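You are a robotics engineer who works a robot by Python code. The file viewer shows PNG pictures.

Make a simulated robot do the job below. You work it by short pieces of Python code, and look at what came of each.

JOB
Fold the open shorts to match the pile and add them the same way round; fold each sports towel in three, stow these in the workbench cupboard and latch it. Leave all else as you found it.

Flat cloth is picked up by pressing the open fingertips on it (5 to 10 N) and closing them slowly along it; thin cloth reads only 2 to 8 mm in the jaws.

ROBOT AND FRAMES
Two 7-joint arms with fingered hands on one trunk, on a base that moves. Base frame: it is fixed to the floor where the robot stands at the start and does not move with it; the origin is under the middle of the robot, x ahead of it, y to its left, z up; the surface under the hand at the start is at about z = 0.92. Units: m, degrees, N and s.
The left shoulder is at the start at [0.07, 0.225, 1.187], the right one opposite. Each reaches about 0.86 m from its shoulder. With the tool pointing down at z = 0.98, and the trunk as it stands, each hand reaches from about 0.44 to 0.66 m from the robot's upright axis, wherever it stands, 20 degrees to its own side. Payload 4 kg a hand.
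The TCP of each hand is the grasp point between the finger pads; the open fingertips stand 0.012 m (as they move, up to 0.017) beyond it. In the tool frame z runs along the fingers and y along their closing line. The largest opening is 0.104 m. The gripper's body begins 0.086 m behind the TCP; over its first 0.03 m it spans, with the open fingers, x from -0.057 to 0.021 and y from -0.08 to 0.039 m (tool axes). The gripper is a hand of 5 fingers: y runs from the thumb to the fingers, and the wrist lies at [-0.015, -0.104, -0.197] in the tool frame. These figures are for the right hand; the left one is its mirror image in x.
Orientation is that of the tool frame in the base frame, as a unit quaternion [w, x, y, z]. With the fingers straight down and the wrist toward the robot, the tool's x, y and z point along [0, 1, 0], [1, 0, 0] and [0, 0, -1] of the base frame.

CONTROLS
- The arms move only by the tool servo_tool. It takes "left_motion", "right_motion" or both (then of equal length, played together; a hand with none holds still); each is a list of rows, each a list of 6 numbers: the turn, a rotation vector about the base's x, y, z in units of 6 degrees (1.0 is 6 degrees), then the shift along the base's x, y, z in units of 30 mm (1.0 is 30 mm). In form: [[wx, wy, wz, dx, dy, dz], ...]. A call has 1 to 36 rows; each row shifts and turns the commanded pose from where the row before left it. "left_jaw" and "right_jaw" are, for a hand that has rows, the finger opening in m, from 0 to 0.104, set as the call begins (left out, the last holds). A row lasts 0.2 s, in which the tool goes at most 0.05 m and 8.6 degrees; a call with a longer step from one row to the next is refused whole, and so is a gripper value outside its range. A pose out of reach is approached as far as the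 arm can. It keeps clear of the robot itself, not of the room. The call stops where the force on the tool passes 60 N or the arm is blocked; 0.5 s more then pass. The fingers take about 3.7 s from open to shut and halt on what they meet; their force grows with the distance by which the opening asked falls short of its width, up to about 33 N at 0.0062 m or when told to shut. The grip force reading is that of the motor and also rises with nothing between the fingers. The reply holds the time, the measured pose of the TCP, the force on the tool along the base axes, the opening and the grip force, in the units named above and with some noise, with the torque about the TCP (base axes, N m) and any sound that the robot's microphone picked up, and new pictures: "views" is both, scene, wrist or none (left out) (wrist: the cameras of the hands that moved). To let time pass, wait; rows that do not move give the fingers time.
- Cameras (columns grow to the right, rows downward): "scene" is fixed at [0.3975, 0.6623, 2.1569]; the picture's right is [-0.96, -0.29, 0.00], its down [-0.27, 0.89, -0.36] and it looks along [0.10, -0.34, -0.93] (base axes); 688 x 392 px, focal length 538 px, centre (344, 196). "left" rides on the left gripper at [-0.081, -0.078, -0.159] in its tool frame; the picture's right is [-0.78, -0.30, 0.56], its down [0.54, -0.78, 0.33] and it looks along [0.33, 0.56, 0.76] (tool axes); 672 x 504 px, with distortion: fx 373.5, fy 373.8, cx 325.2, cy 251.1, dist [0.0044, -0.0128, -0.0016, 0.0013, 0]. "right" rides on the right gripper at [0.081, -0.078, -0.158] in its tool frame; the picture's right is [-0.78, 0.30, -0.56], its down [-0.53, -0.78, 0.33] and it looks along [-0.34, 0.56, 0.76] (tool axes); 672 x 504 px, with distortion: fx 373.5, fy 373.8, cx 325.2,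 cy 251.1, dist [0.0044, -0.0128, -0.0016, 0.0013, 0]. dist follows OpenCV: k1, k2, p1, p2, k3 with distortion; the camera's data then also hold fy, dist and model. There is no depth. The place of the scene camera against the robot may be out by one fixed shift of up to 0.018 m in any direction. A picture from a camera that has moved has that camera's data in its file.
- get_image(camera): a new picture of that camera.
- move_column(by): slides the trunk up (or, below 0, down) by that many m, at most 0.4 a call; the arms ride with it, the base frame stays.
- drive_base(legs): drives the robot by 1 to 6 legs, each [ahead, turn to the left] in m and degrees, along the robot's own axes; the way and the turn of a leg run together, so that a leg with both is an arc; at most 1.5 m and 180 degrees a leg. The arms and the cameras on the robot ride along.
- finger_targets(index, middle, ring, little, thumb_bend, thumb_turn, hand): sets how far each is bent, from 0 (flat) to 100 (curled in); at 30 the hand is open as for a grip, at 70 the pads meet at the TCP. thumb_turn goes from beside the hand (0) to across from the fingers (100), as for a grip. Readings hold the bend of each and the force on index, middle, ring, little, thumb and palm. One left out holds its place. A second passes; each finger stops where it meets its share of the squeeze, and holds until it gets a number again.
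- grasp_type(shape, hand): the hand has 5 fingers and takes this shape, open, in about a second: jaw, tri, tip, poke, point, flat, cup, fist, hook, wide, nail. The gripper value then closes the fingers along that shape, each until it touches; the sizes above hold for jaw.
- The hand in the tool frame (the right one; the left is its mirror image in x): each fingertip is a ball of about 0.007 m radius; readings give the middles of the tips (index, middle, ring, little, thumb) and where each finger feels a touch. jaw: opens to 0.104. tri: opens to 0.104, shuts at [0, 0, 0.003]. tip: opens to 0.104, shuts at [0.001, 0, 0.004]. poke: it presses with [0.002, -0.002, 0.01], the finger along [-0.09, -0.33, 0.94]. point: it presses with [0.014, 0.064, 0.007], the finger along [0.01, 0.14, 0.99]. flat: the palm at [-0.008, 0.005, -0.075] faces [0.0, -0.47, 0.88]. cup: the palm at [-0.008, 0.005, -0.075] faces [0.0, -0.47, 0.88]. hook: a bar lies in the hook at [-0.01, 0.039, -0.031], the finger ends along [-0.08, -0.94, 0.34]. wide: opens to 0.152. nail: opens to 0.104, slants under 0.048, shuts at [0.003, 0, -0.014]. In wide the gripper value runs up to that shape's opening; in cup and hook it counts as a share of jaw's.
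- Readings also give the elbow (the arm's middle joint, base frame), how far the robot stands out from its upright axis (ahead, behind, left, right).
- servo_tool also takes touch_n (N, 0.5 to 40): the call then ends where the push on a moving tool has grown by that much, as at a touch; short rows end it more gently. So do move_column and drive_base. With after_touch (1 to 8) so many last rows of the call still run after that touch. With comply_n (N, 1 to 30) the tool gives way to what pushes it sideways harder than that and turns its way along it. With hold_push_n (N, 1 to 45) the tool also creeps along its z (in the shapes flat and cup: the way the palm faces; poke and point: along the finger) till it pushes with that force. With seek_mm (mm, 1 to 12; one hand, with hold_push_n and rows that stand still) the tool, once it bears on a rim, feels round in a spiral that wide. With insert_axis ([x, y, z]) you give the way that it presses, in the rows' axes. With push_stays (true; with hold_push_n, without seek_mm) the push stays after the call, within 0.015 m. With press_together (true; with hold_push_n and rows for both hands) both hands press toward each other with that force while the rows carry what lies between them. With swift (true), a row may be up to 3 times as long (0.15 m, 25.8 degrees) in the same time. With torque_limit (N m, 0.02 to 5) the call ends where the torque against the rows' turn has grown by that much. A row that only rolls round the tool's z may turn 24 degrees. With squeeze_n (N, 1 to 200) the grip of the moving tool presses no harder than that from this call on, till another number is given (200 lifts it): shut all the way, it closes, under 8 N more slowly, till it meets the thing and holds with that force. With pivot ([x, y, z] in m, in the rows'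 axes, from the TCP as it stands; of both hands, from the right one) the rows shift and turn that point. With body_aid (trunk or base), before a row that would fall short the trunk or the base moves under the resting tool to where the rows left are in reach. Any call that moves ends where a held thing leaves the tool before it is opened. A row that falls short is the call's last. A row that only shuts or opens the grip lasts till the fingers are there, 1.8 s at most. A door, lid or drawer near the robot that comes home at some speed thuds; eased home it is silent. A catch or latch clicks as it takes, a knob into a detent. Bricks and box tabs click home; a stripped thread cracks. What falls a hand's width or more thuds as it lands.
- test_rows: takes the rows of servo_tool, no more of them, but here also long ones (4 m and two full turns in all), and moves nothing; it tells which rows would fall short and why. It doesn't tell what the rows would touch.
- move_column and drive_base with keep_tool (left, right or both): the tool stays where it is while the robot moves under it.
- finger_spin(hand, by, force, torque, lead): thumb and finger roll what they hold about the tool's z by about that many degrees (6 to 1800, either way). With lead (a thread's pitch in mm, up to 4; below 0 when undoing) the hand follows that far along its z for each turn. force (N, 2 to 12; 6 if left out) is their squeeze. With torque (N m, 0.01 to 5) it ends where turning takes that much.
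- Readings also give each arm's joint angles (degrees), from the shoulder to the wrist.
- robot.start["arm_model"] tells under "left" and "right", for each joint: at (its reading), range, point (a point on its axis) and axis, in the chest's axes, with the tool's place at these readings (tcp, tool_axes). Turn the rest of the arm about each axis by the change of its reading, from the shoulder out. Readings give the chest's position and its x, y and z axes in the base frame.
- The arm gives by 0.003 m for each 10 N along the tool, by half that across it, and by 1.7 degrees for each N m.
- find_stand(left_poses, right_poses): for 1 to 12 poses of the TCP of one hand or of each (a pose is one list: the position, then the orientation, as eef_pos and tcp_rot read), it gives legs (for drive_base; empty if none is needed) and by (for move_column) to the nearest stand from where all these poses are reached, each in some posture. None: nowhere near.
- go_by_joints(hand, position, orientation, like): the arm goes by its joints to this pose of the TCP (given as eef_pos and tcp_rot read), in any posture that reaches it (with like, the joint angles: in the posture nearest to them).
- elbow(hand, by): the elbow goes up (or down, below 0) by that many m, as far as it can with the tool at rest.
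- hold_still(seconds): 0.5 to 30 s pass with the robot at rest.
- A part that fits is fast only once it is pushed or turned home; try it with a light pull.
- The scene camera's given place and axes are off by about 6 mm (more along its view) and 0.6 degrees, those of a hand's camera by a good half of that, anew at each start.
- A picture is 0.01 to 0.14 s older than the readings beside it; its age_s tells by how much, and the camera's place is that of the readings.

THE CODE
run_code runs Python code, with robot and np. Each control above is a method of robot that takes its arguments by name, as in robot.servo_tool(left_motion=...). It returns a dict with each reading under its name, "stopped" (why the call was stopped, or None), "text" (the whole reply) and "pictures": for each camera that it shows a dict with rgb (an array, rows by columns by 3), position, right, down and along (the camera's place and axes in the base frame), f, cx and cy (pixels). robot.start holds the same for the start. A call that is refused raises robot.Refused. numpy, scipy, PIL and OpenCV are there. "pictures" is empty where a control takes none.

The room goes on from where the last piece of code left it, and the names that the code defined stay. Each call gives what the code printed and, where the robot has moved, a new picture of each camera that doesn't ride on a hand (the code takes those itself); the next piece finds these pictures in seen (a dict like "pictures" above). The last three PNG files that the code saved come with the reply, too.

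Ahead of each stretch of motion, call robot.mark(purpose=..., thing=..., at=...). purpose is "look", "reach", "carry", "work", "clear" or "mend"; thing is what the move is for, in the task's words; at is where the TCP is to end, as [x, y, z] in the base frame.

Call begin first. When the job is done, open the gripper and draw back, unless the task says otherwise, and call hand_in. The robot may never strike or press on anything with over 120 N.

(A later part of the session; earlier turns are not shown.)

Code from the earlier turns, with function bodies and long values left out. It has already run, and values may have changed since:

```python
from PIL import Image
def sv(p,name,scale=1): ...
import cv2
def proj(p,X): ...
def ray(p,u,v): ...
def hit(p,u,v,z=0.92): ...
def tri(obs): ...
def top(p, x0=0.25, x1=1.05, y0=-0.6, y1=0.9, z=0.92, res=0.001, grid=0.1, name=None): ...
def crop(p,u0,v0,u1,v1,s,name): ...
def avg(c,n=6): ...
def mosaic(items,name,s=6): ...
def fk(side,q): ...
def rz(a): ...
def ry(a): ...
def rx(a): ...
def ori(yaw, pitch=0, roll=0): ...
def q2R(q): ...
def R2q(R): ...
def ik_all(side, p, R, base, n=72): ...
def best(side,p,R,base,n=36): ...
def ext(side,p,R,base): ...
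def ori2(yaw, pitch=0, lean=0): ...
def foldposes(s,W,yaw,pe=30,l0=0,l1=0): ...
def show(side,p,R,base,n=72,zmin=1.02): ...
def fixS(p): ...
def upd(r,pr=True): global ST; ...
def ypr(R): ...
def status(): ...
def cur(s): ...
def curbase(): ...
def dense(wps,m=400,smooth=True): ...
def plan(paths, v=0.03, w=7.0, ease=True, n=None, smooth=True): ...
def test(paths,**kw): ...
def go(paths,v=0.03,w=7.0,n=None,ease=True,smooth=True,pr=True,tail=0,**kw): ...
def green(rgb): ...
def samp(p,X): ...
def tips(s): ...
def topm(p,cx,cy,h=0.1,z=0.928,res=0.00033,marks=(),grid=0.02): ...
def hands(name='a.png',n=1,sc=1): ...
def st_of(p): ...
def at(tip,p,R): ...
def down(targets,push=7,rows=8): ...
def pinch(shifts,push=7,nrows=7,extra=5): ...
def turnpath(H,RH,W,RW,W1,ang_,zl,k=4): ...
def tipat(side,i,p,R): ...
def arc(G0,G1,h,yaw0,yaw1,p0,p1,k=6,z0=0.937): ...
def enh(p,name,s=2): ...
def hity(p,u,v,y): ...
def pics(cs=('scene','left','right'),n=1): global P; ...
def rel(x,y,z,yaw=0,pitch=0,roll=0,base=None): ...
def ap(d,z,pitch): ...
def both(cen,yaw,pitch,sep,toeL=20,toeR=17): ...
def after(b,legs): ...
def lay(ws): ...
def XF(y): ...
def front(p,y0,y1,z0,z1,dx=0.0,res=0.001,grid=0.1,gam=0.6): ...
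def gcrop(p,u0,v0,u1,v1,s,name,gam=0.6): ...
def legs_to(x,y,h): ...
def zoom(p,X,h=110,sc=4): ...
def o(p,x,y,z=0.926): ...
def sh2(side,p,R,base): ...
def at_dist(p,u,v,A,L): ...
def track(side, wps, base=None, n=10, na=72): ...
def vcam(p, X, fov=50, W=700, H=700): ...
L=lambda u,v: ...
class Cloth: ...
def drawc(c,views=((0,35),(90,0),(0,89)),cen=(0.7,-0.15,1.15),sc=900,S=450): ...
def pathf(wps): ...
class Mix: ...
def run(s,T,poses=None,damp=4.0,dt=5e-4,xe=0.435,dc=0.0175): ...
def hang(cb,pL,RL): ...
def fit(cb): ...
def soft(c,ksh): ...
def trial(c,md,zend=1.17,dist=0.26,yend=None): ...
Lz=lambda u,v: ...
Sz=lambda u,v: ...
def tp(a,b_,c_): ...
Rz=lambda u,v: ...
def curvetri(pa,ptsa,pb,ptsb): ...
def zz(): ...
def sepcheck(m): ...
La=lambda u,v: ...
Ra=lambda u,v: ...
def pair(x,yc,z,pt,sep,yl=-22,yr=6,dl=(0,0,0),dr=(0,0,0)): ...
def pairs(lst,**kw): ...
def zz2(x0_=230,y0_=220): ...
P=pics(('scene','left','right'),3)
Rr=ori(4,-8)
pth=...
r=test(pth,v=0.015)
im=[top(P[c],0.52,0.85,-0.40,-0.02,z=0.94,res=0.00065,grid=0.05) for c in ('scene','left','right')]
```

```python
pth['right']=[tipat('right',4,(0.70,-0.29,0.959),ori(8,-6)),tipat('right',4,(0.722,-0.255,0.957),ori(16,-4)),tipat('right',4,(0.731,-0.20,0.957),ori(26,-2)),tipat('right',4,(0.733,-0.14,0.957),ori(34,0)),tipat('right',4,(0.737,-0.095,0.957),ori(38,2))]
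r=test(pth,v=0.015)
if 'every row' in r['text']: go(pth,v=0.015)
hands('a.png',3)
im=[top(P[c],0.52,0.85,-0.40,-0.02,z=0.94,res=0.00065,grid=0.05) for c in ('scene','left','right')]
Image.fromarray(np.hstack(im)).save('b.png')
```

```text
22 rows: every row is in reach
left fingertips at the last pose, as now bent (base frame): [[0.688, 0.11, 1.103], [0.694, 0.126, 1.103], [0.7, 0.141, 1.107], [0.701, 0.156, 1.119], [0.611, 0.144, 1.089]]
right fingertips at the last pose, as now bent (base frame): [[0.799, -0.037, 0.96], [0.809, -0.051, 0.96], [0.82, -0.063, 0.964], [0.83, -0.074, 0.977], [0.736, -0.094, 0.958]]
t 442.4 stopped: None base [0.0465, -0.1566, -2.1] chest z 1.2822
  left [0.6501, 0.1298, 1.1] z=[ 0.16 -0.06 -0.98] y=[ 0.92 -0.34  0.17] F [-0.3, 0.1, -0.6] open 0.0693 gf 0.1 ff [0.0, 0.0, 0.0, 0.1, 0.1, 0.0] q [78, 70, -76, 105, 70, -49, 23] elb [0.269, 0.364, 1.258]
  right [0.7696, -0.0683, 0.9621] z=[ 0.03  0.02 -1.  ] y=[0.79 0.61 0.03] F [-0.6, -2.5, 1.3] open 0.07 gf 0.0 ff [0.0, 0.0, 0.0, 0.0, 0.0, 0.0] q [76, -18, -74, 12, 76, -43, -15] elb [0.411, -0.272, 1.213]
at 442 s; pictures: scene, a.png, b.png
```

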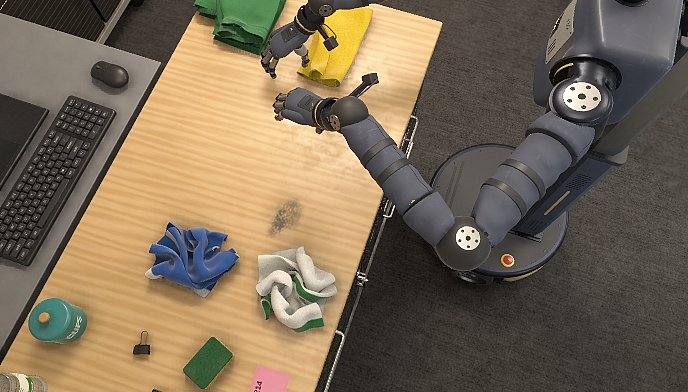

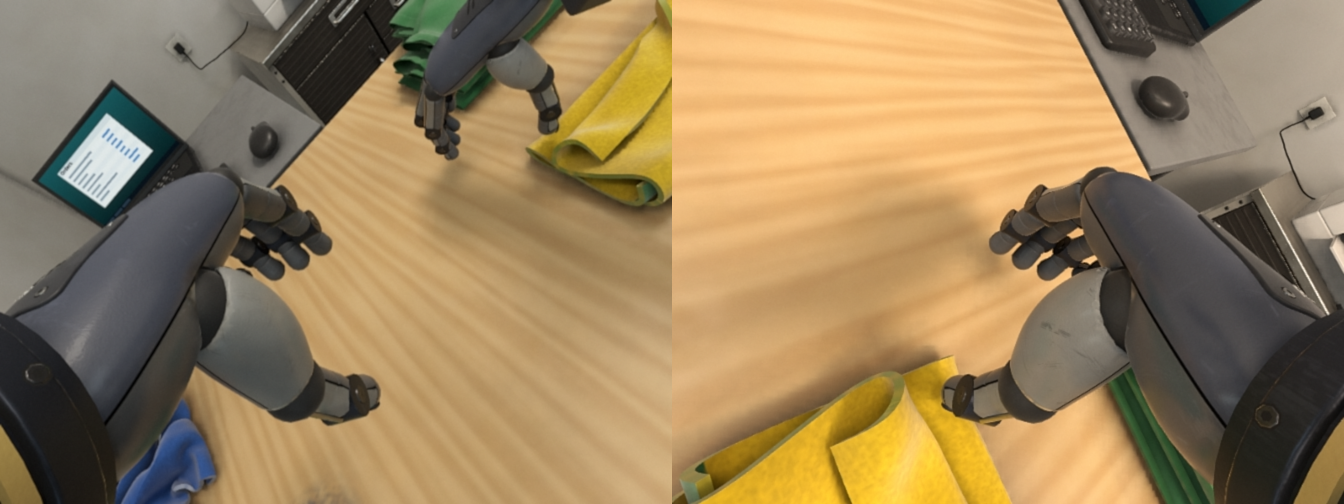

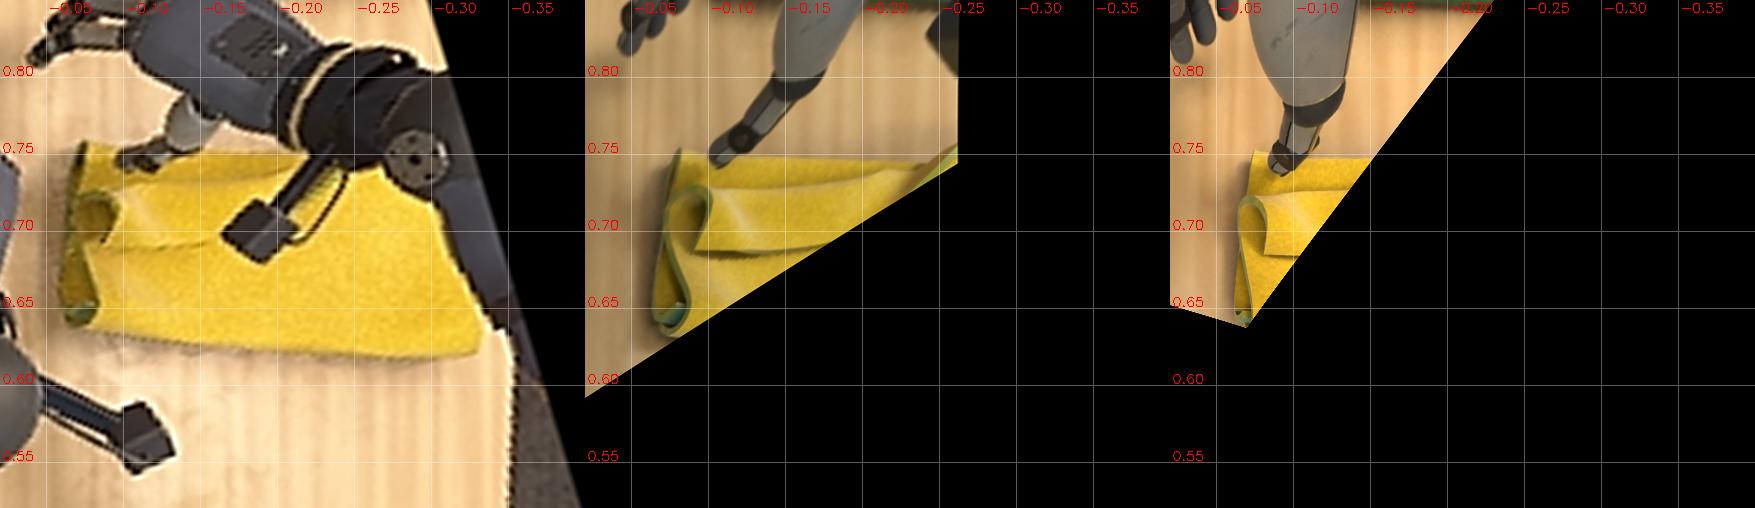

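```python
P=pics(('scene','left','right'),4)
Image.fromarray(np.hstack([np.array(Image.fromarray(P['left']['rgb'][70:230,512:672]).resize((800,800),Image.BICUBIC)),np.array(Image.fromarray(P['right']['rgb'][344:504,0:300]).resize((1125,600),Image.BICUBIC).crop((0,0,1125,800)))])).save('a.png')
print(P['left']['position'],P['right']['position'])
```

```text
[0.5229 0.0911 1.2432] [ 0.6535 -0.0534  1.1169]
at 442 s; pictures: a.png
```

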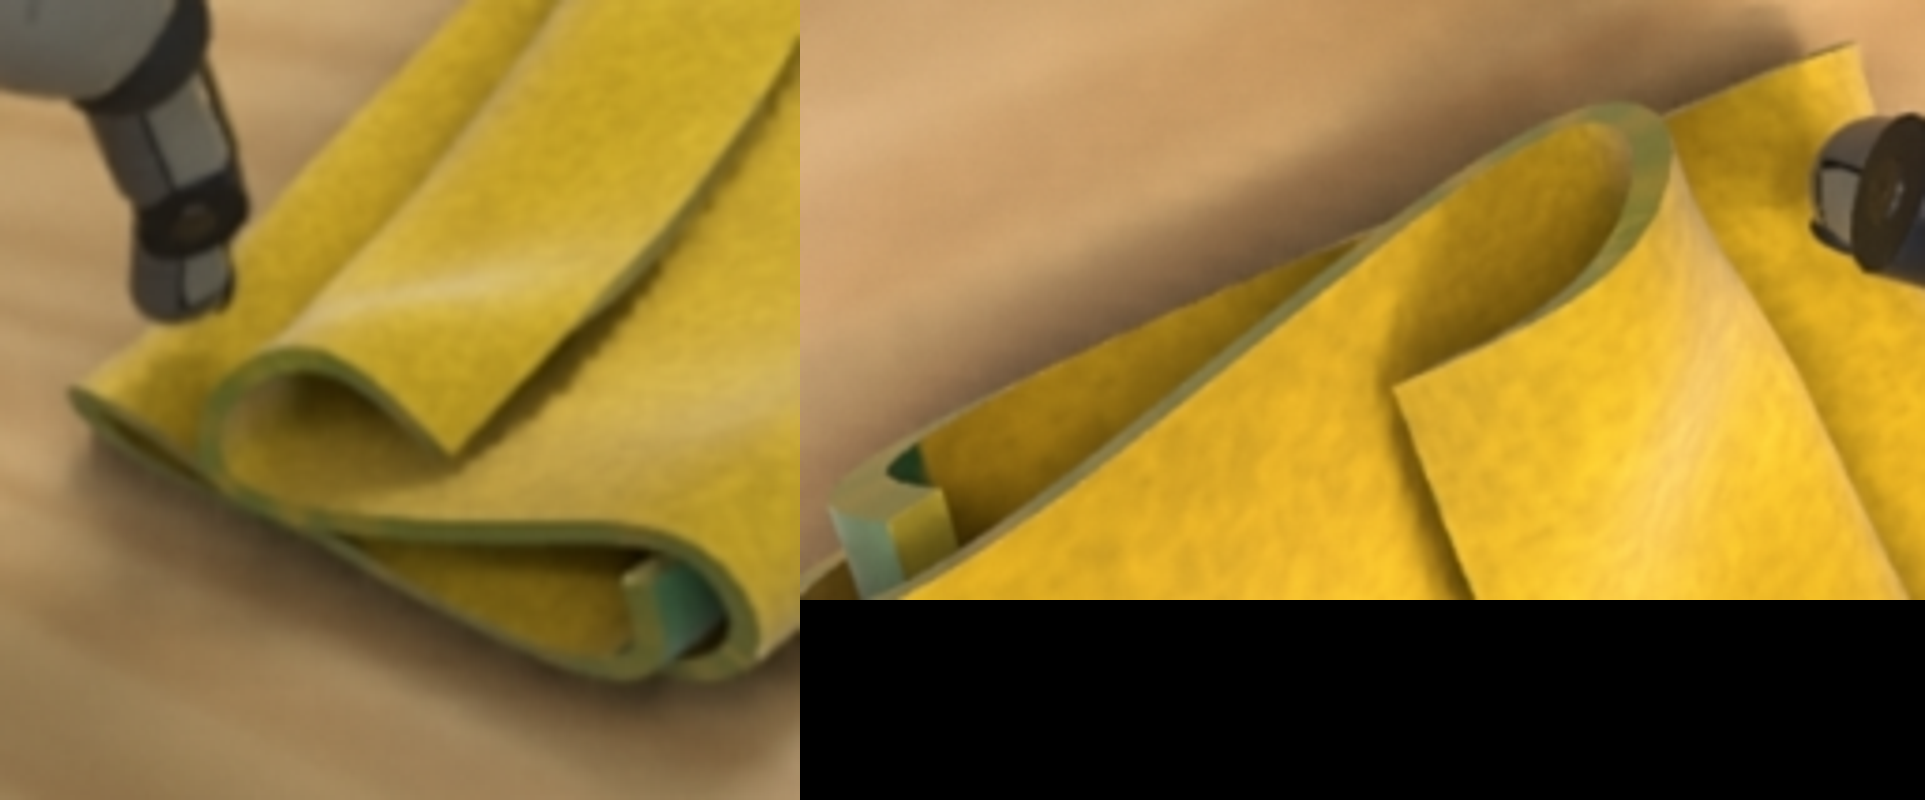

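```python
La=lambda u,v:(P['left'],512+(u+.5)/5-.5,70+(v+.5)/5-.5); Ra=lambda u,v:(P['right'],(u-800+.5)/3.75-.5,344+(v+.5)/3.75-.5)
print('hem corner',tri([La(452,456),Ra(1395,387)]))
print('fold1 corner',tri([La(70,392),Ra(1855,43)]))
print('inner tip',tri([La(628,580),Ra(935,490)]))
def curvetri(pa,ptsa,pb,ptsb):
    ptsb=np.array(ptsb,float); t=np.linspace(0,len(ptsb)-1,200); pb_=np.stack([np.interp(t,np.arange(len(ptsb)),ptsb[:,i]) for i in range(2)],1)
    for a in ptsa:
        res=[tri([pa(*a),pb(*q)]) for q in pb_]; k=int(np.argmin([x[1][0] for x in res])); print('  ',a,res[k][0].round(3),round(res[k][1][0],4))
curvetri(La,[(400,405),(345,365),(290,355),(235,385)],Ra,[(1395,387),(1500,335),(1580,280),(1640,210),(1652,140),(1620,112)])
curvetri(La,[(210,450),(250,500),(340,525),(500,530),(640,535)],Ra,[(1640,125),(1600,112),(1520,150),(1400,220),(1250,330),(1050,495),(900,600)])
print('hem edge'); print(hit(P['left'],*La(600,305)[1:],0.945),hit(P['left'],*La(790,50)[1:],0.95))
```

```text
hem corner (array([ 0.68056908, -0.07964981,  0.95621566]), [0.0021650810119514963, 0.0021650810119516425])
fold1 corner (array([ 0.74396128, -0.07296537,  0.95400335]), [0.0008848986776661924, 0.0008848986776661722])
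inner tip (array([ 0.64673647, -0.06714159,  0.95892843]), [0.0025797117583233604, 0.0025797117583234363])
   (400, 405) [ 0.681 -0.076  0.974] 0.0
   (345, 365) [ 0.688 -0.075  0.981] 0.0
   (290, 355) [ 0.696 -0.075  0.981] 0.0
   (235, 385) [ 0.706 -0.073  0.972] 0.0
   (210, 450) [ 0.705 -0.064  0.967] 0.0
   (250, 500) [ 0.701 -0.064  0.955] 0.0001
   (340, 525) [ 0.685 -0.065  0.955] 0.0001
   (500, 530) [ 0.662 -0.068  0.962] 0.0
   (640, 535) [ 0.644 -0.071  0.967] 0.0003
hem edge
[ 0.68397333 -0.11982091  0.945     ] [ 0.68681148 -0.16747788  0.95      ]
at 442 s; pictures: none, as the robot has not moved
```

```python
T=tips('right'); print(T[4], ((proj(P['left'],T[4])-[512,70]+.5)*5-.5).round(), ((proj(P['right'],T[4])-[0,344]+.5)*3.75-.5).round()+[800,0])
Image.fromarray(P['scene']['rgb'][45:100,285:360]).resize((1200,880),Image.BICUBIC).save('b.png')
for X in ([0.6806,-0.0796,0.956],[0.744,-0.073,0.954],[0.696,-0.075,0.981],T[4]): print(((proj(P['scene'],np.array(X))-[285,45]+.5)*16-.5).round())
```

```text
[ 0.7366 -0.0949  0.9574] [182. 295.] [1895.  238.]
[643. 472.]
[264. 417.]
[538. 383.]
[347. 308.]
at 442 s; pictures: b.png
```

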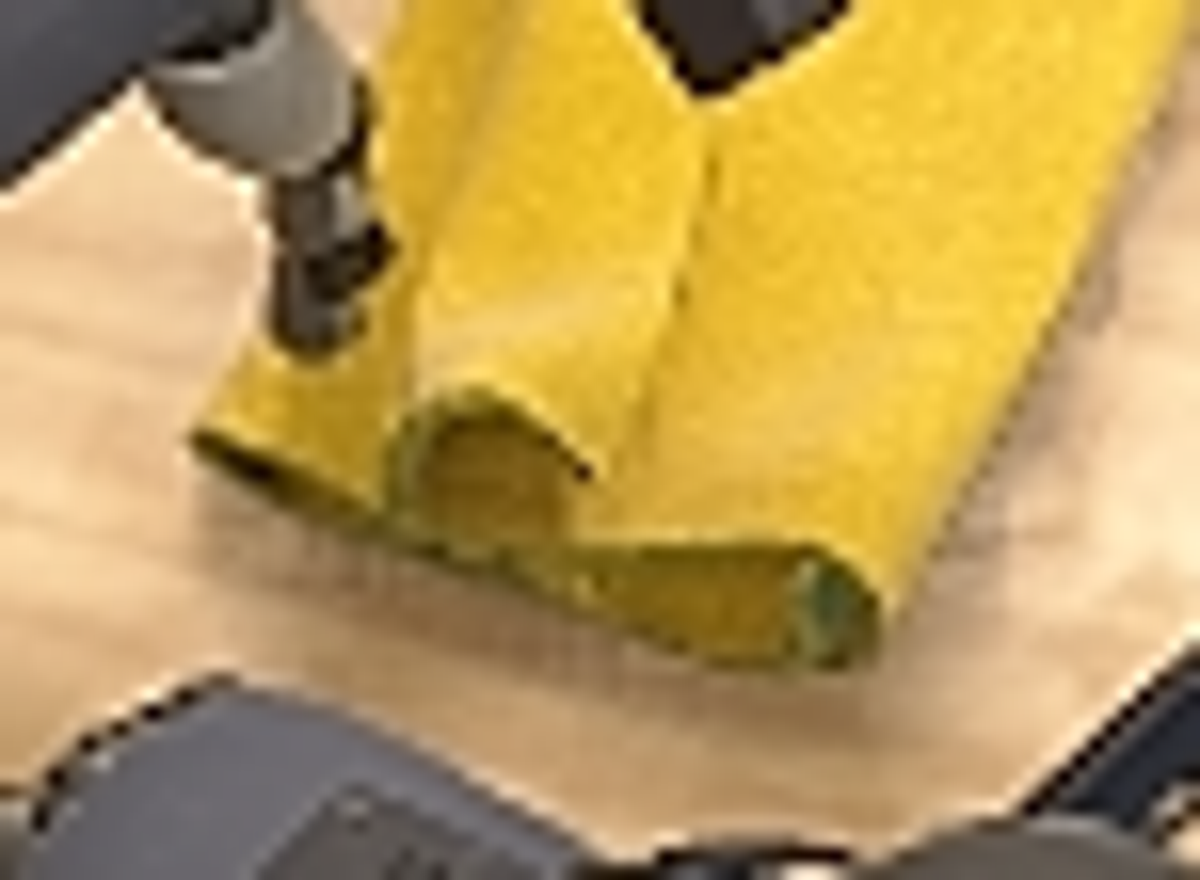

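```python
Rl=ori(-72,45)
pth={'left':[((0.68,0.05,1.04),ori(-50,30)),tipat('left',4,(0.692,-0.04,0.963),Rl)],'right':[((0.73,-0.15,1.06),ori(28,5)),((0.66,-0.30,1.12),ori(20,10))]}
r=test(pth)
robot.mark(purpose='mend',thing='yellow sports towel, folded-back hem',at=tipat('left',4,(0.70,-0.095,0.961),Rl)[0].round(3).tolist())
if 'every row' in r['text']: go(pth)
hands('a.png',3); T=tips('left'); print(T)
def mk(p,pts,box,sc):
    im=np.array(Image.fromarray(p['rgb']).crop(box).resize(((box[2]-box[0])*sc,(box[3]-box[1])*sc),Image.BICUBIC))
    for X in pts:
        u,v=(proj(p,np.array(X))-box[:2]+.5)*sc
        if np.isfinite(u): cv2.circle(im,(int(u),int(v)),4,(255,0,0),-1)
    return im
pts=[T[4],(0.70,-0.075,0.961),(0.70,-0.095,0.961)]
Image.fromarray(np.hstack([mk(P['left'],pts,(280,250,500,470),4),mk(P['scene'],pts,(280,30,368,118),10)])).save('b.png')
```

```text
14 rows: every row is in reach
left fingertips at the last pose, as now bent (base frame): [[0.705, -0.1, 1.022], [0.721, -0.095, 1.022], [0.736, -0.088, 1.026], [0.747, -0.074, 1.033], [0.692, -0.04, 0.963]]
right fingertips at the last pose, as now bent (base frame): [[0.697, -0.279, 1.123], [0.703, -0.295, 1.123], [0.709, -0.31, 1.128], [0.713, -0.325, 1.14], [0.621, -0.314, 1.11]]
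t 446.3 stopped: None base [0.0465, -0.1566, -2.1] chest z 1.2805
  left [0.7006, -0.0674, 0.9955] z=[ 0.22 -0.68 -0.7 ] y=[ 0.22 -0.67  0.71] F [0.5, -0.2, -0.3] open 0.0693 gf 0.0 ff [0.0, 0.0, 0.0, 0.0, 0.1, 0.0] q [48, 33, -50, 61, 138, -52, -91] elb [0.353, 0.226, 1.101]
  right [0.6601, -0.3, 1.1198] z=[ 0.16  0.06 -0.99] y=[0.92 0.34 0.17] F [-1.6, -0.8, 2.0] open 0.07 gf 0.1 ff [0.0, 0.0, 0.1, 0.0, 0.1, 0.0] q [86, 44, -82, 103, 58, -59, 43] elb [0.349, -0.608, 1.265]
[[ 0.7045 -0.0998  1.0234]
 [ 0.7213 -0.0943  1.0225]
 [ 0.7355 -0.088   1.026 ]
 [ 0.747  -0.0739  1.0327]
 [ 0.6924 -0.0399  0.9627]]
at 446 s; pictures: scene, a.png, b.png
```

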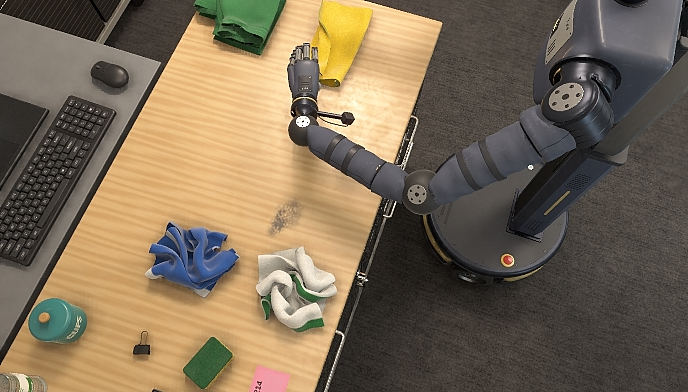

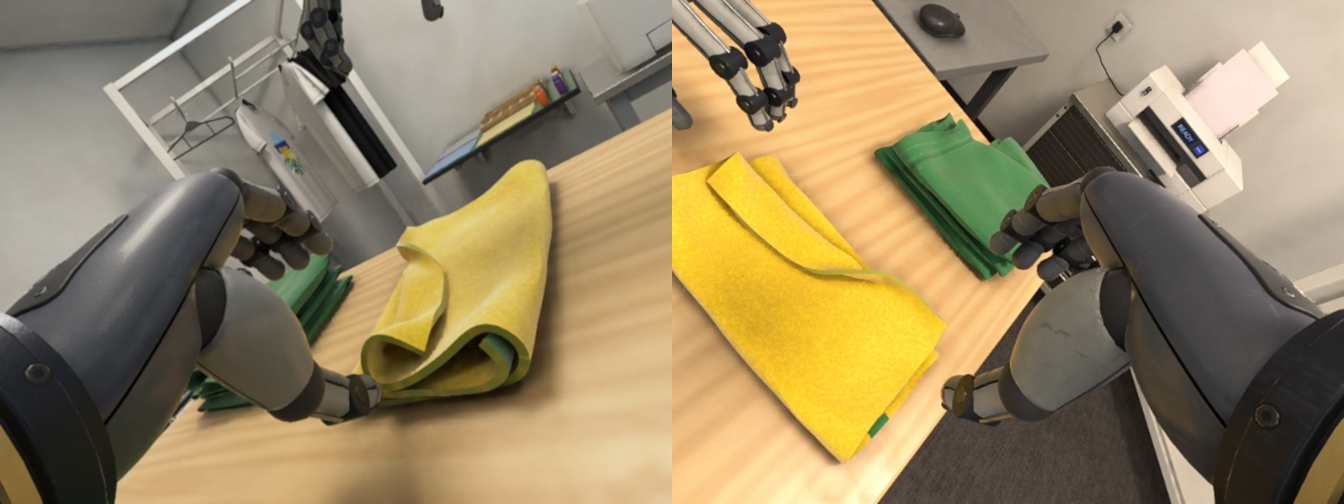

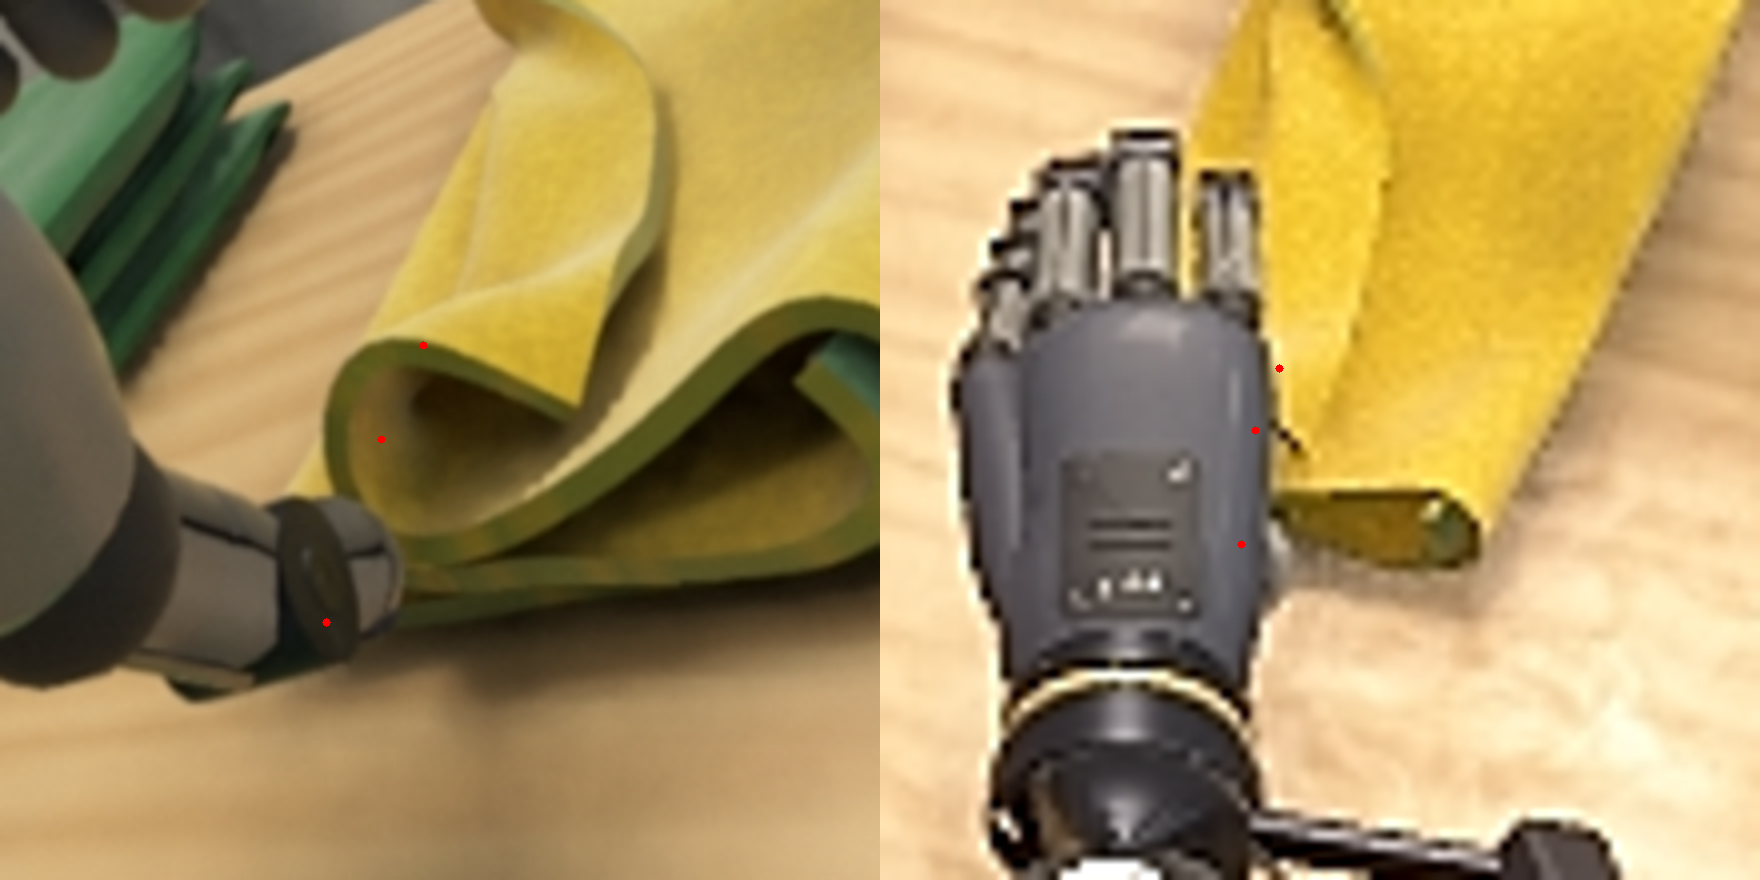

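```python
def hy(p,u,v,y): d=ray(p,u,v); return p['position']+d*(y-p['position'][1])/d[1]
pz=lambda u,v:(280+u/4-.5,250+v/4-.5)
Xc=hy(P['left'],*pz(422,512),-0.074); print(Xc,hy(P['left'],*pz(440,455),-0.074), 'fold2 cavity',hy(P['left'],*pz(790-18,440+57),-0.072))
xc,zc=Xc[0],Xc[2]+0.002
pth={'left':[tipat('left',4,(xc,-0.06,zc),Rl),tipat('left',4,(xc+0.003,-0.098,zc),Rl)]}
go(pth,v=0.01)
hands('a.png',2)
Image.fromarray(np.hstack([mk(P['left'],[],(280,250,500,470),4),mk(P['right'],[],(0,100,220,320),4)])).save('b.png')
```

```text
[ 0.70139807 -0.074       0.94897675] [ 0.69251712 -0.074       0.95675686] fold2 cavity [ 0.65421938 -0.072       0.94006819]
t 448.4 stopped: None base [0.0465, -0.1566, -2.1] chest z 1.2815
  left [0.7131, -0.1257, 0.9833] z=[ 0.21 -0.67 -0.71] y=[ 0.22 -0.68  0.7 ] F [0.0, 1.9, 0.6] open 0.0693 gf 0.0 ff [0.1, 0.0, 0.0, 0.0, 0.0, 0.1] q [51, 26, -53, 56, 137, -49, -92] elb [0.373, 0.187, 1.098]
  right [0.6602, -0.3001, 1.1196] z=[ 0.16  0.06 -0.99] y=[0.92 0.34 0.17] F [-1.5, -0.8, 1.9] open 0.07 gf 0.0 ff [0.0, 0.0, 0.0, 0.0, 0.0, 0.0] q [86, 44, -82, 103, 58, -59, 43] elb [0.349, -0.608, 1.265]
at 448 s; pictures: scene, a.png, b.png
```

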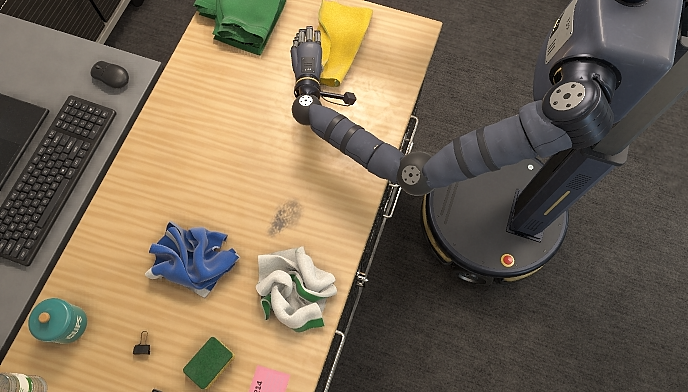

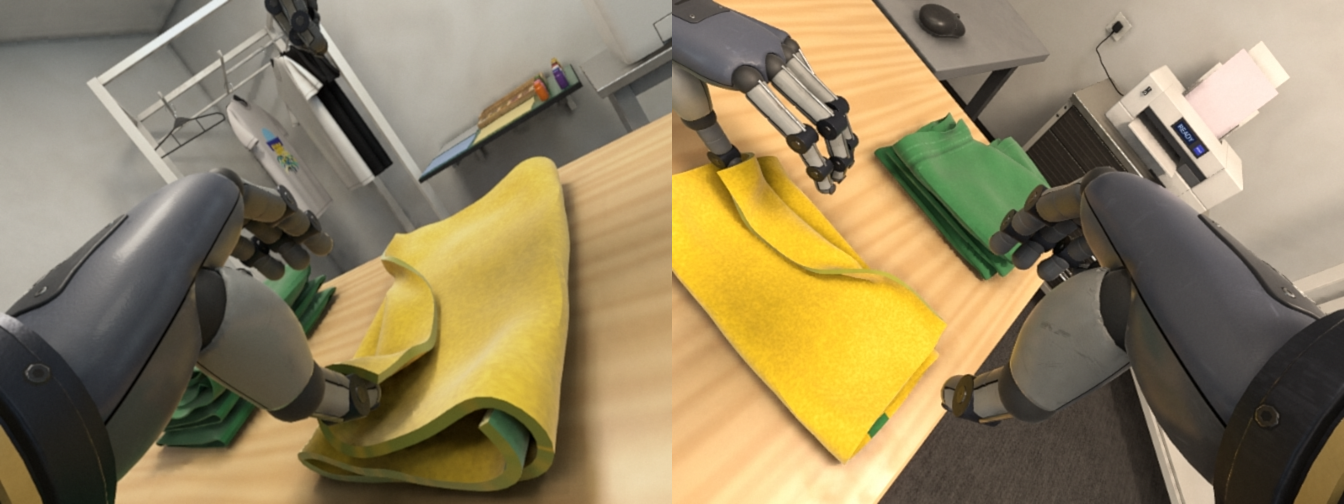

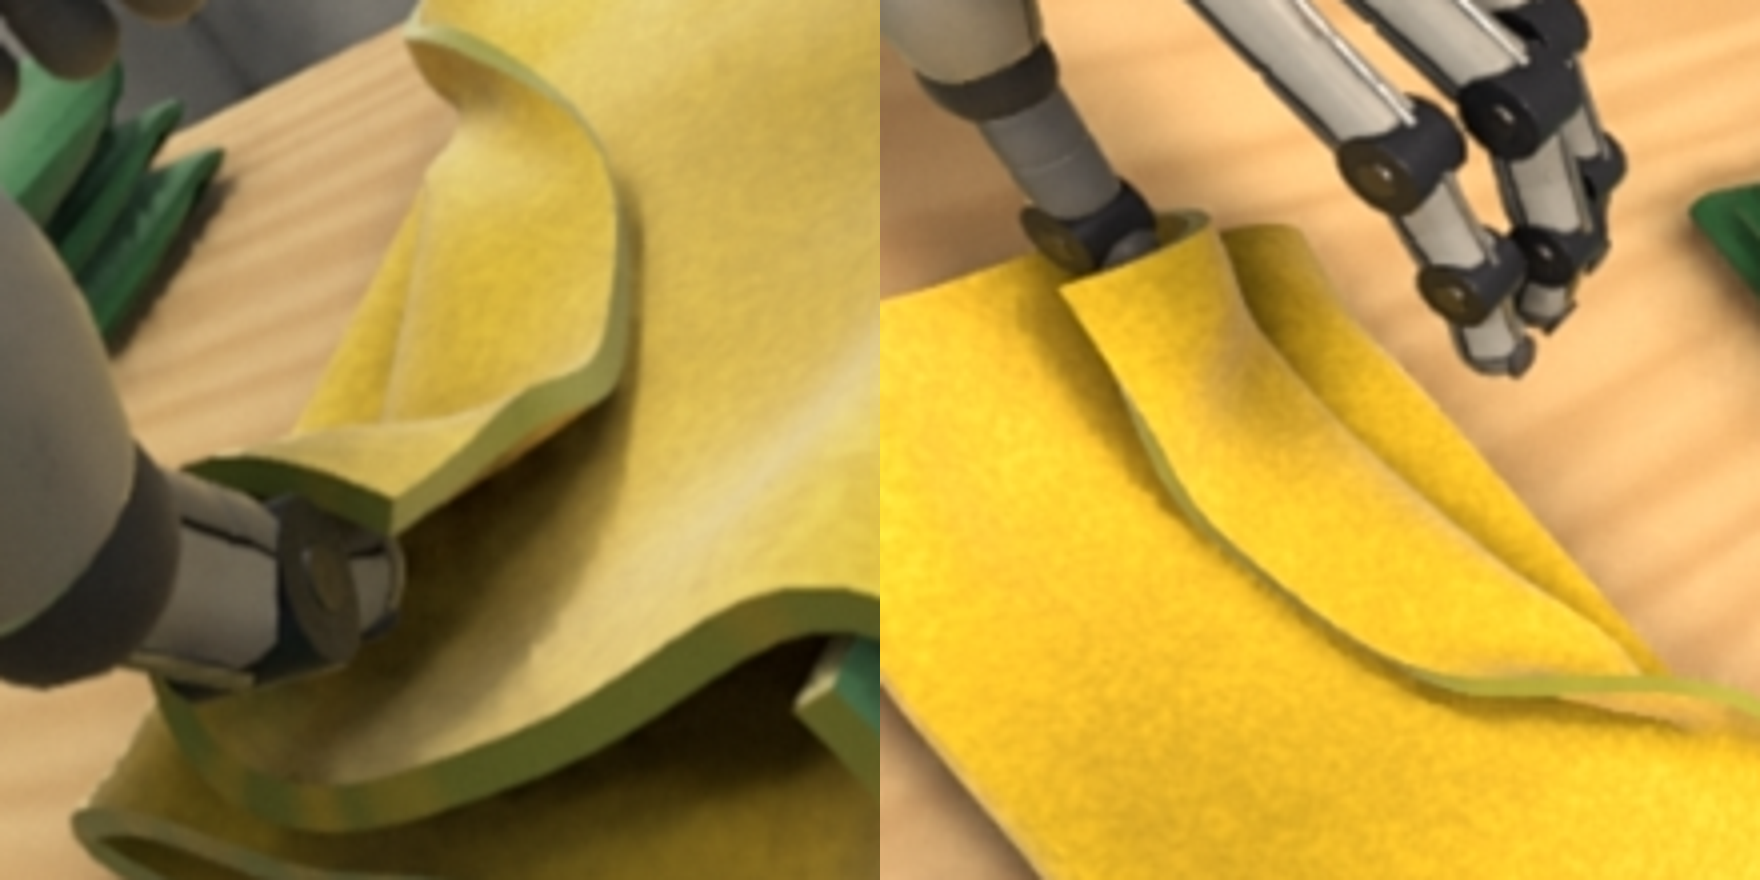

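```python
pth={'left':[tipat('left',4,(0.706,-0.125,0.953),Rl),tipat('left',4,(0.714,-0.143,0.966),ori(-70,45)),tipat('left',4,(0.738,-0.145,0.97),ori(-64,42)),tipat('left',4,(0.768,-0.14,0.962),ori(-56,40))]}
r=test(pth,v=0.01)
if 'every row' in r['text']: go(pth,v=0.01)
hands('a.png',2)
im=[top(P[c],0.52,0.85,-0.40,-0.02,z=0.945,res=0.00065,grid=0.05) for c in ('scene','right')]
Image.fromarray(np.hstack(im)).save('b.png')
```

```text
14 rows: every row is in reach
left fingertips at the last pose, as now bent (base frame): [[0.799, -0.198, 1.016], [0.813, -0.189, 1.016], [0.826, -0.178, 1.02], [0.833, -0.162, 1.028], [0.767, -0.141, 0.962]]
t 451.7 stopped: None base [0.0465, -0.1566, -2.1] chest z 1.2815
  left [0.7855, -0.1663, 0.992] z=[ 0.37 -0.53 -0.76] y=[ 0.43 -0.63  0.64] F [-1.5, 0.0, -0.4] open 0.0693 gf 0.0 ff [0.1, 0.1, 0.1, 0.0, 0.1, 0.0] q [58, 19, -60, 51, 128, -27, -78] elb [0.403, 0.145, 1.119]
  right [0.6602, -0.3002, 1.1197] z=[ 0.16  0.06 -0.99] y=[0.92 0.34 0.17] F [-1.3, -0.6, 2.1] open 0.07 gf 0.0 ff [0.0, 0.0, 0.0, 0.0, 0.1, 0.0] q [86, 44, -82, 103, 58, -59, 43] elb [0.349, -0.608, 1.265]
at 452 s; pictures: scene, a.png, b.png
```

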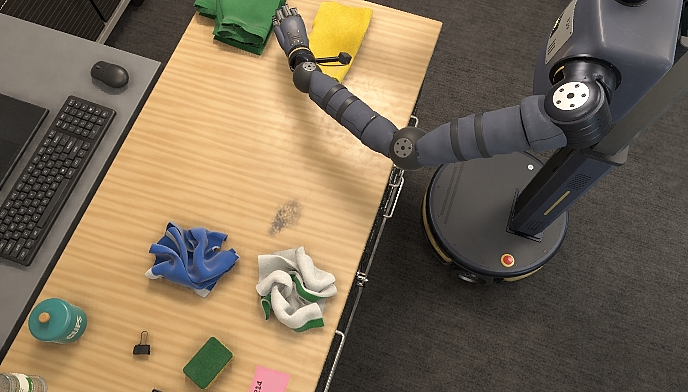

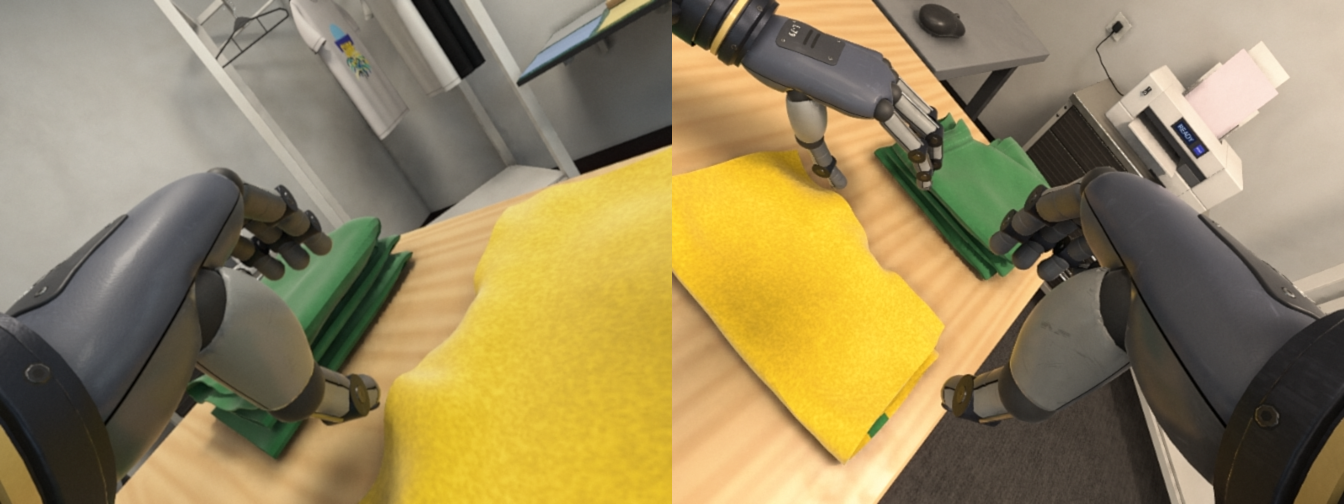

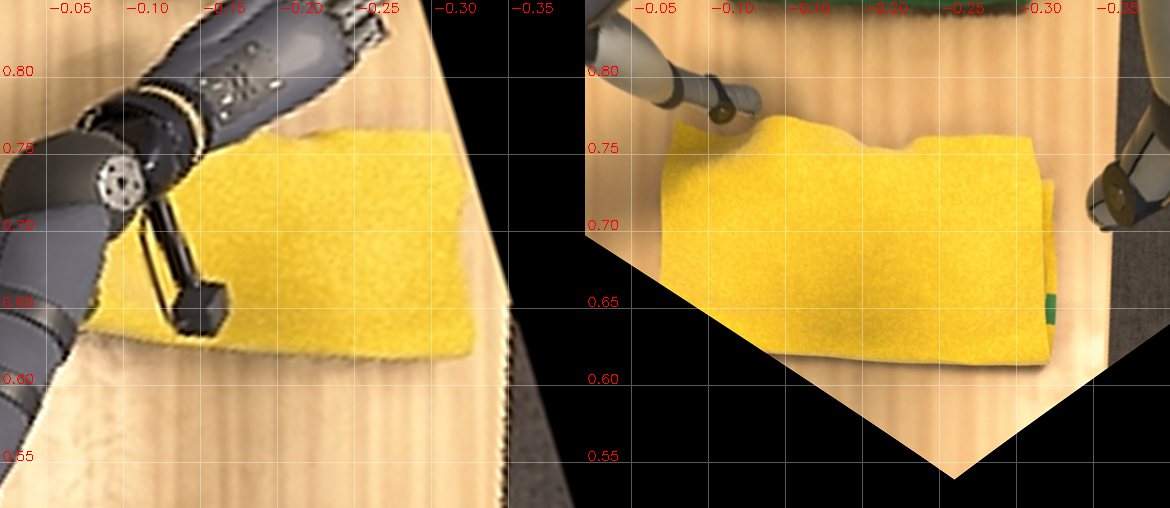

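```python
Rl=ori(-72,45); Rr=ori(68,45)
pth={'left':[tipat('left',4,(0.76,-0.09,0.99),ori(-60,42)),tipat('left',4,(0.70,-0.035,0.975),ori(-68,45)),tipat('left',4,(0.657,-0.04,0.946),Rl)],
'right':[((0.655,-0.34,1.07),ori(38,22)),((0.65,-0.345,1.01),ori(56,38)),tipat('right',4,(0.634,-0.356,0.946),Rr)]}
r=test(pth)
robot.mark(purpose='mend',thing='yellow sports towel, even the near fold',at=[0.65,-0.13,0.976])
if 'every row' in r['text']: go(pth)
hands('a.png',3); TL,TR=tips('left'),tips('right'); print(TL[4],TR[4])
Image.fromarray(np.hstack([mk(P['left'],[TL[4],(0.66,-0.072,0.942)],(280,250,500,470),4),mk(P['right'],[TR[4],(0.64,-0.32,0.942)],(150,250,370,470),4)])).save('b.png')
```

```text
11 rows: every row is in reach
left fingertips at the last pose, as now bent (base frame): [[0.669, -0.101, 1.006], [0.685, -0.095, 1.006], [0.7, -0.088, 1.009], [0.711, -0.074, 1.016], [0.656, -0.041, 0.946]]
right fingertips at the last pose, as now bent (base frame): [[0.65, -0.297, 1.006], [0.666, -0.303, 1.006], [0.68, -0.311, 1.009], [0.69, -0.325, 1.019], [0.632, -0.356, 0.946]]
t 454.3 stopped: None base [0.0464, -0.1566, -2.1] chest z 1.2816
  left [0.664, -0.0675, 0.9784] z=[ 0.22 -0.67 -0.71] y=[ 0.22 -0.67  0.71] F [0.6, -0.1, 0.8] open 0.0693 gf 0.0 ff [0.1, 0.1, 0.0, 0.0, 0.0, 0.0] q [42, 38, -50, 70, 139, -48, -91] elb [0.325, 0.249, 1.09]
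  right [0.6432, -0.3297, 0.9789] z=[ 0.27  0.66 -0.71] y=[0.27 0.65 0.71] F [-0.8, 0.7, 2.3] open 0.07 gf 0.1 ff [0.0, 0.0, 0.0, 0.0, 0.1, 0.0] q [40, 41, -47, 70, 141, -53, -93] elb [0.277, -0.595, 1.094]
[ 0.6557 -0.0399  0.9457] [ 0.6335 -0.3556  0.9465]
at 454 s; pictures: scene, a.png, b.png
```

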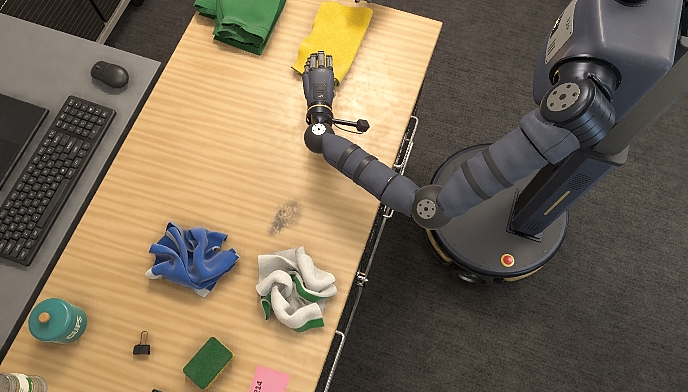

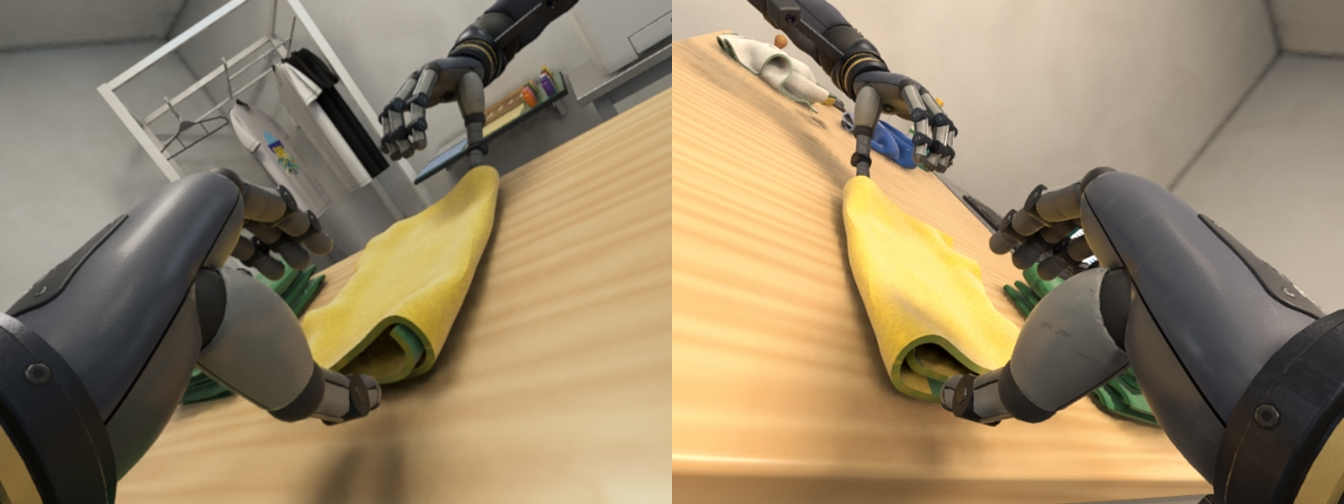

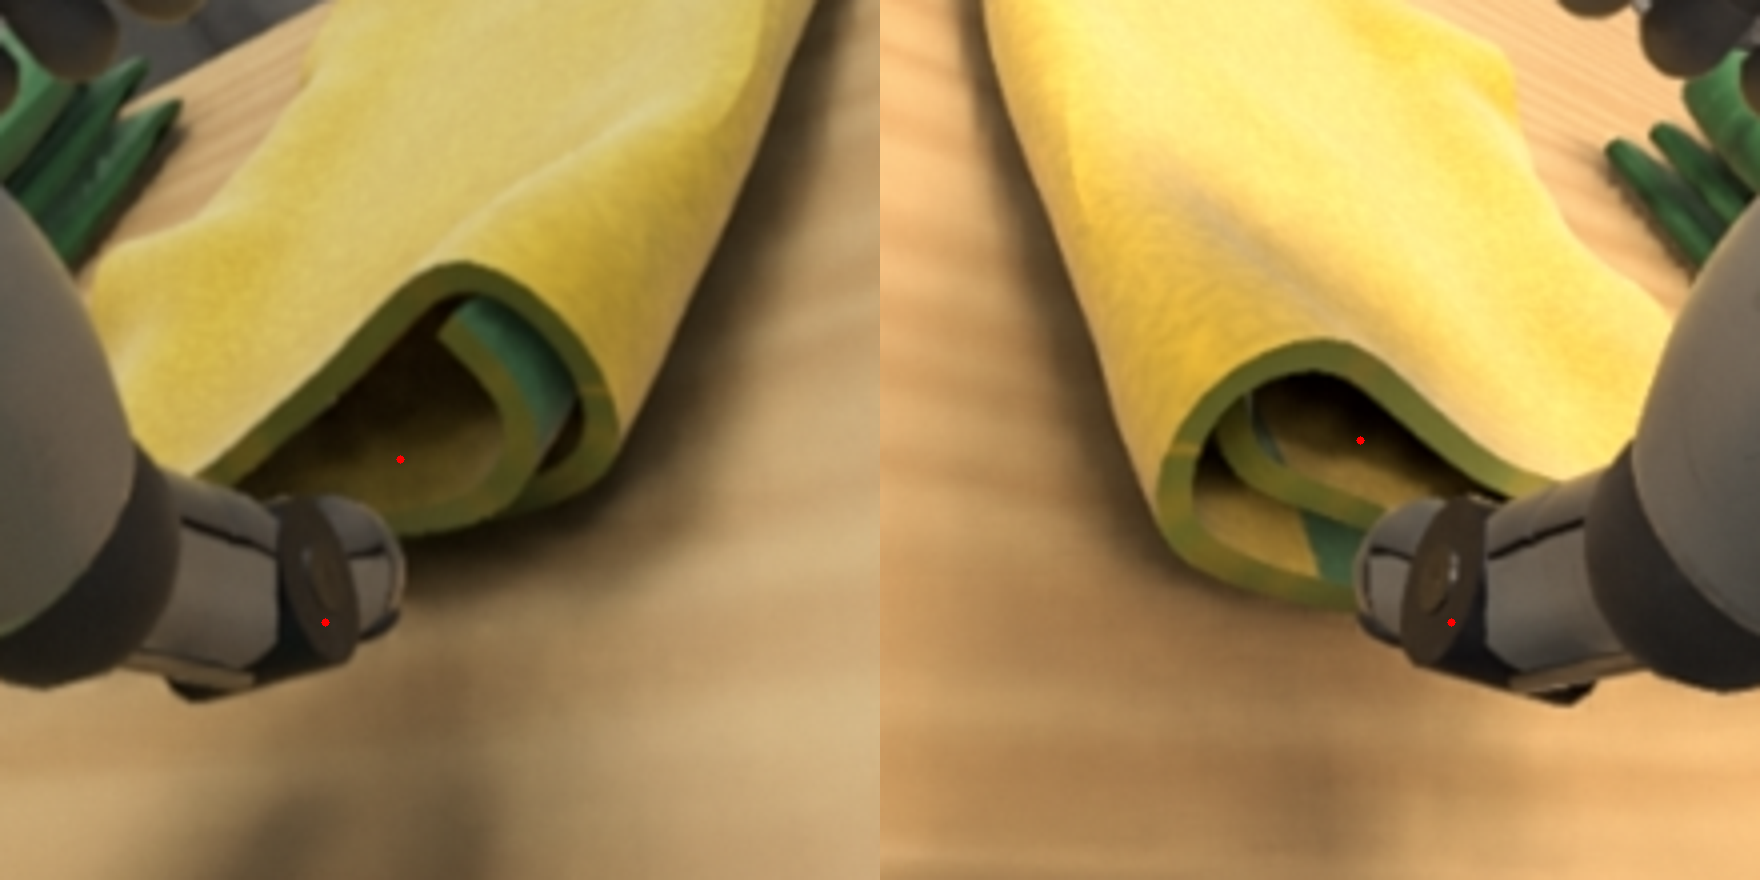

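```python
Rl2=ori(-88,45); Rr2=ori(84,45)
pth={'left':[tipat('left',4,(0.66,-0.075,0.942),ori(-80,45)),tipat('left',4,(0.658,-0.12,0.943),Rl2)],'right':[tipat('right',4,(0.639,-0.318,0.943),ori(76,45)),tipat('right',4,(0.643,-0.275,0.944),Rr2)]}
pth2={'left':[tipat('left',4,(0.627,-0.12,0.944),Rl2)],'right':[tipat('right',4,(0.617,-0.275,0.944),Rr2)]}
r=test({s:pth[s]+pth2[s] for s in pth},v=0.01)
if 'every row' in r['text']:
    go(pth,v=0.012); go(pth2,v=0.007)
hands('a.png',3)
top(P['scene'],0.52,0.85,-0.40,-0.02,z=0.94,res=0.0005,grid=0.05,name='b.png')
```

```text
14 rows: every row is in reach
left fingertips at the last pose, as now bent (base frame): [[0.623, -0.182, 1.004], [0.64, -0.181, 1.004], [0.656, -0.179, 1.008], [0.67, -0.168, 1.015], [0.627, -0.121, 0.945]]
right fingertips at the last pose, as now bent (base frame): [[0.617, -0.214, 1.003], [0.633, -0.216, 1.003], [0.649, -0.22, 1.007], [0.663, -0.23, 1.016], [0.616, -0.275, 0.944]]
t 456.8 stopped: None base [0.0465, -0.1566, -2.1] chest z 1.2818
  left [0.6592, -0.1491, 0.9761] z=[ 0.03 -0.71 -0.71] y=[ 0.02 -0.71  0.71] F [-0.1, 0.6, 0.5] open 0.0693 gf 0.0 ff [0.0, 0.0, 0.0, 0.1, 0.1, 0.0] q [52, 23, -54, 53, 137, -64, -95] elb [0.38, 0.172, 1.099]
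  right [0.6452, -0.2474, 0.9757] z=[ 0.07  0.71 -0.7 ] y=[0.07 0.7  0.71] F [0.1, -1.0, 1.1] open 0.0703 gf 0.0 ff [0.1, 0.0, 0.0, 0.0, 0.1, 0.0] q [49, 27, -51, 54, 136, -68, -95] elb [0.339, -0.526, 1.095]
t 458.5 stopped: None base [0.0465, -0.1566, -2.1] chest z 1.2817
  left [0.6275, -0.1488, 0.9765] z=[ 0.03 -0.71 -0.71] y=[ 0.02 -0.71  0.71] F [0.7, 0.5, 0.0] open 0.0693 gf 0.0 ff [0.0, 0.0, 0.0, 0.0, 0.0, 0.1] q [47, 28, -54, 65, 136, -59, -92] elb [0.358, 0.199, 1.087]
  right [0.6188, -0.2475, 0.9759] z=[ 0.07  0.7  -0.71] y=[0.07 0.71 0.7 ] F [-0.3, -2.2, 0.5] open 0.0703 gf 0.1 ff [0.0, 0.0, 0.1, 0.1, 0.0, 0.0] q [46, 32, -52, 64, 137, -63, -94] elb [0.318, -0.551, 1.091]
at 459 s; pictures: scene, a.png, b.png
```

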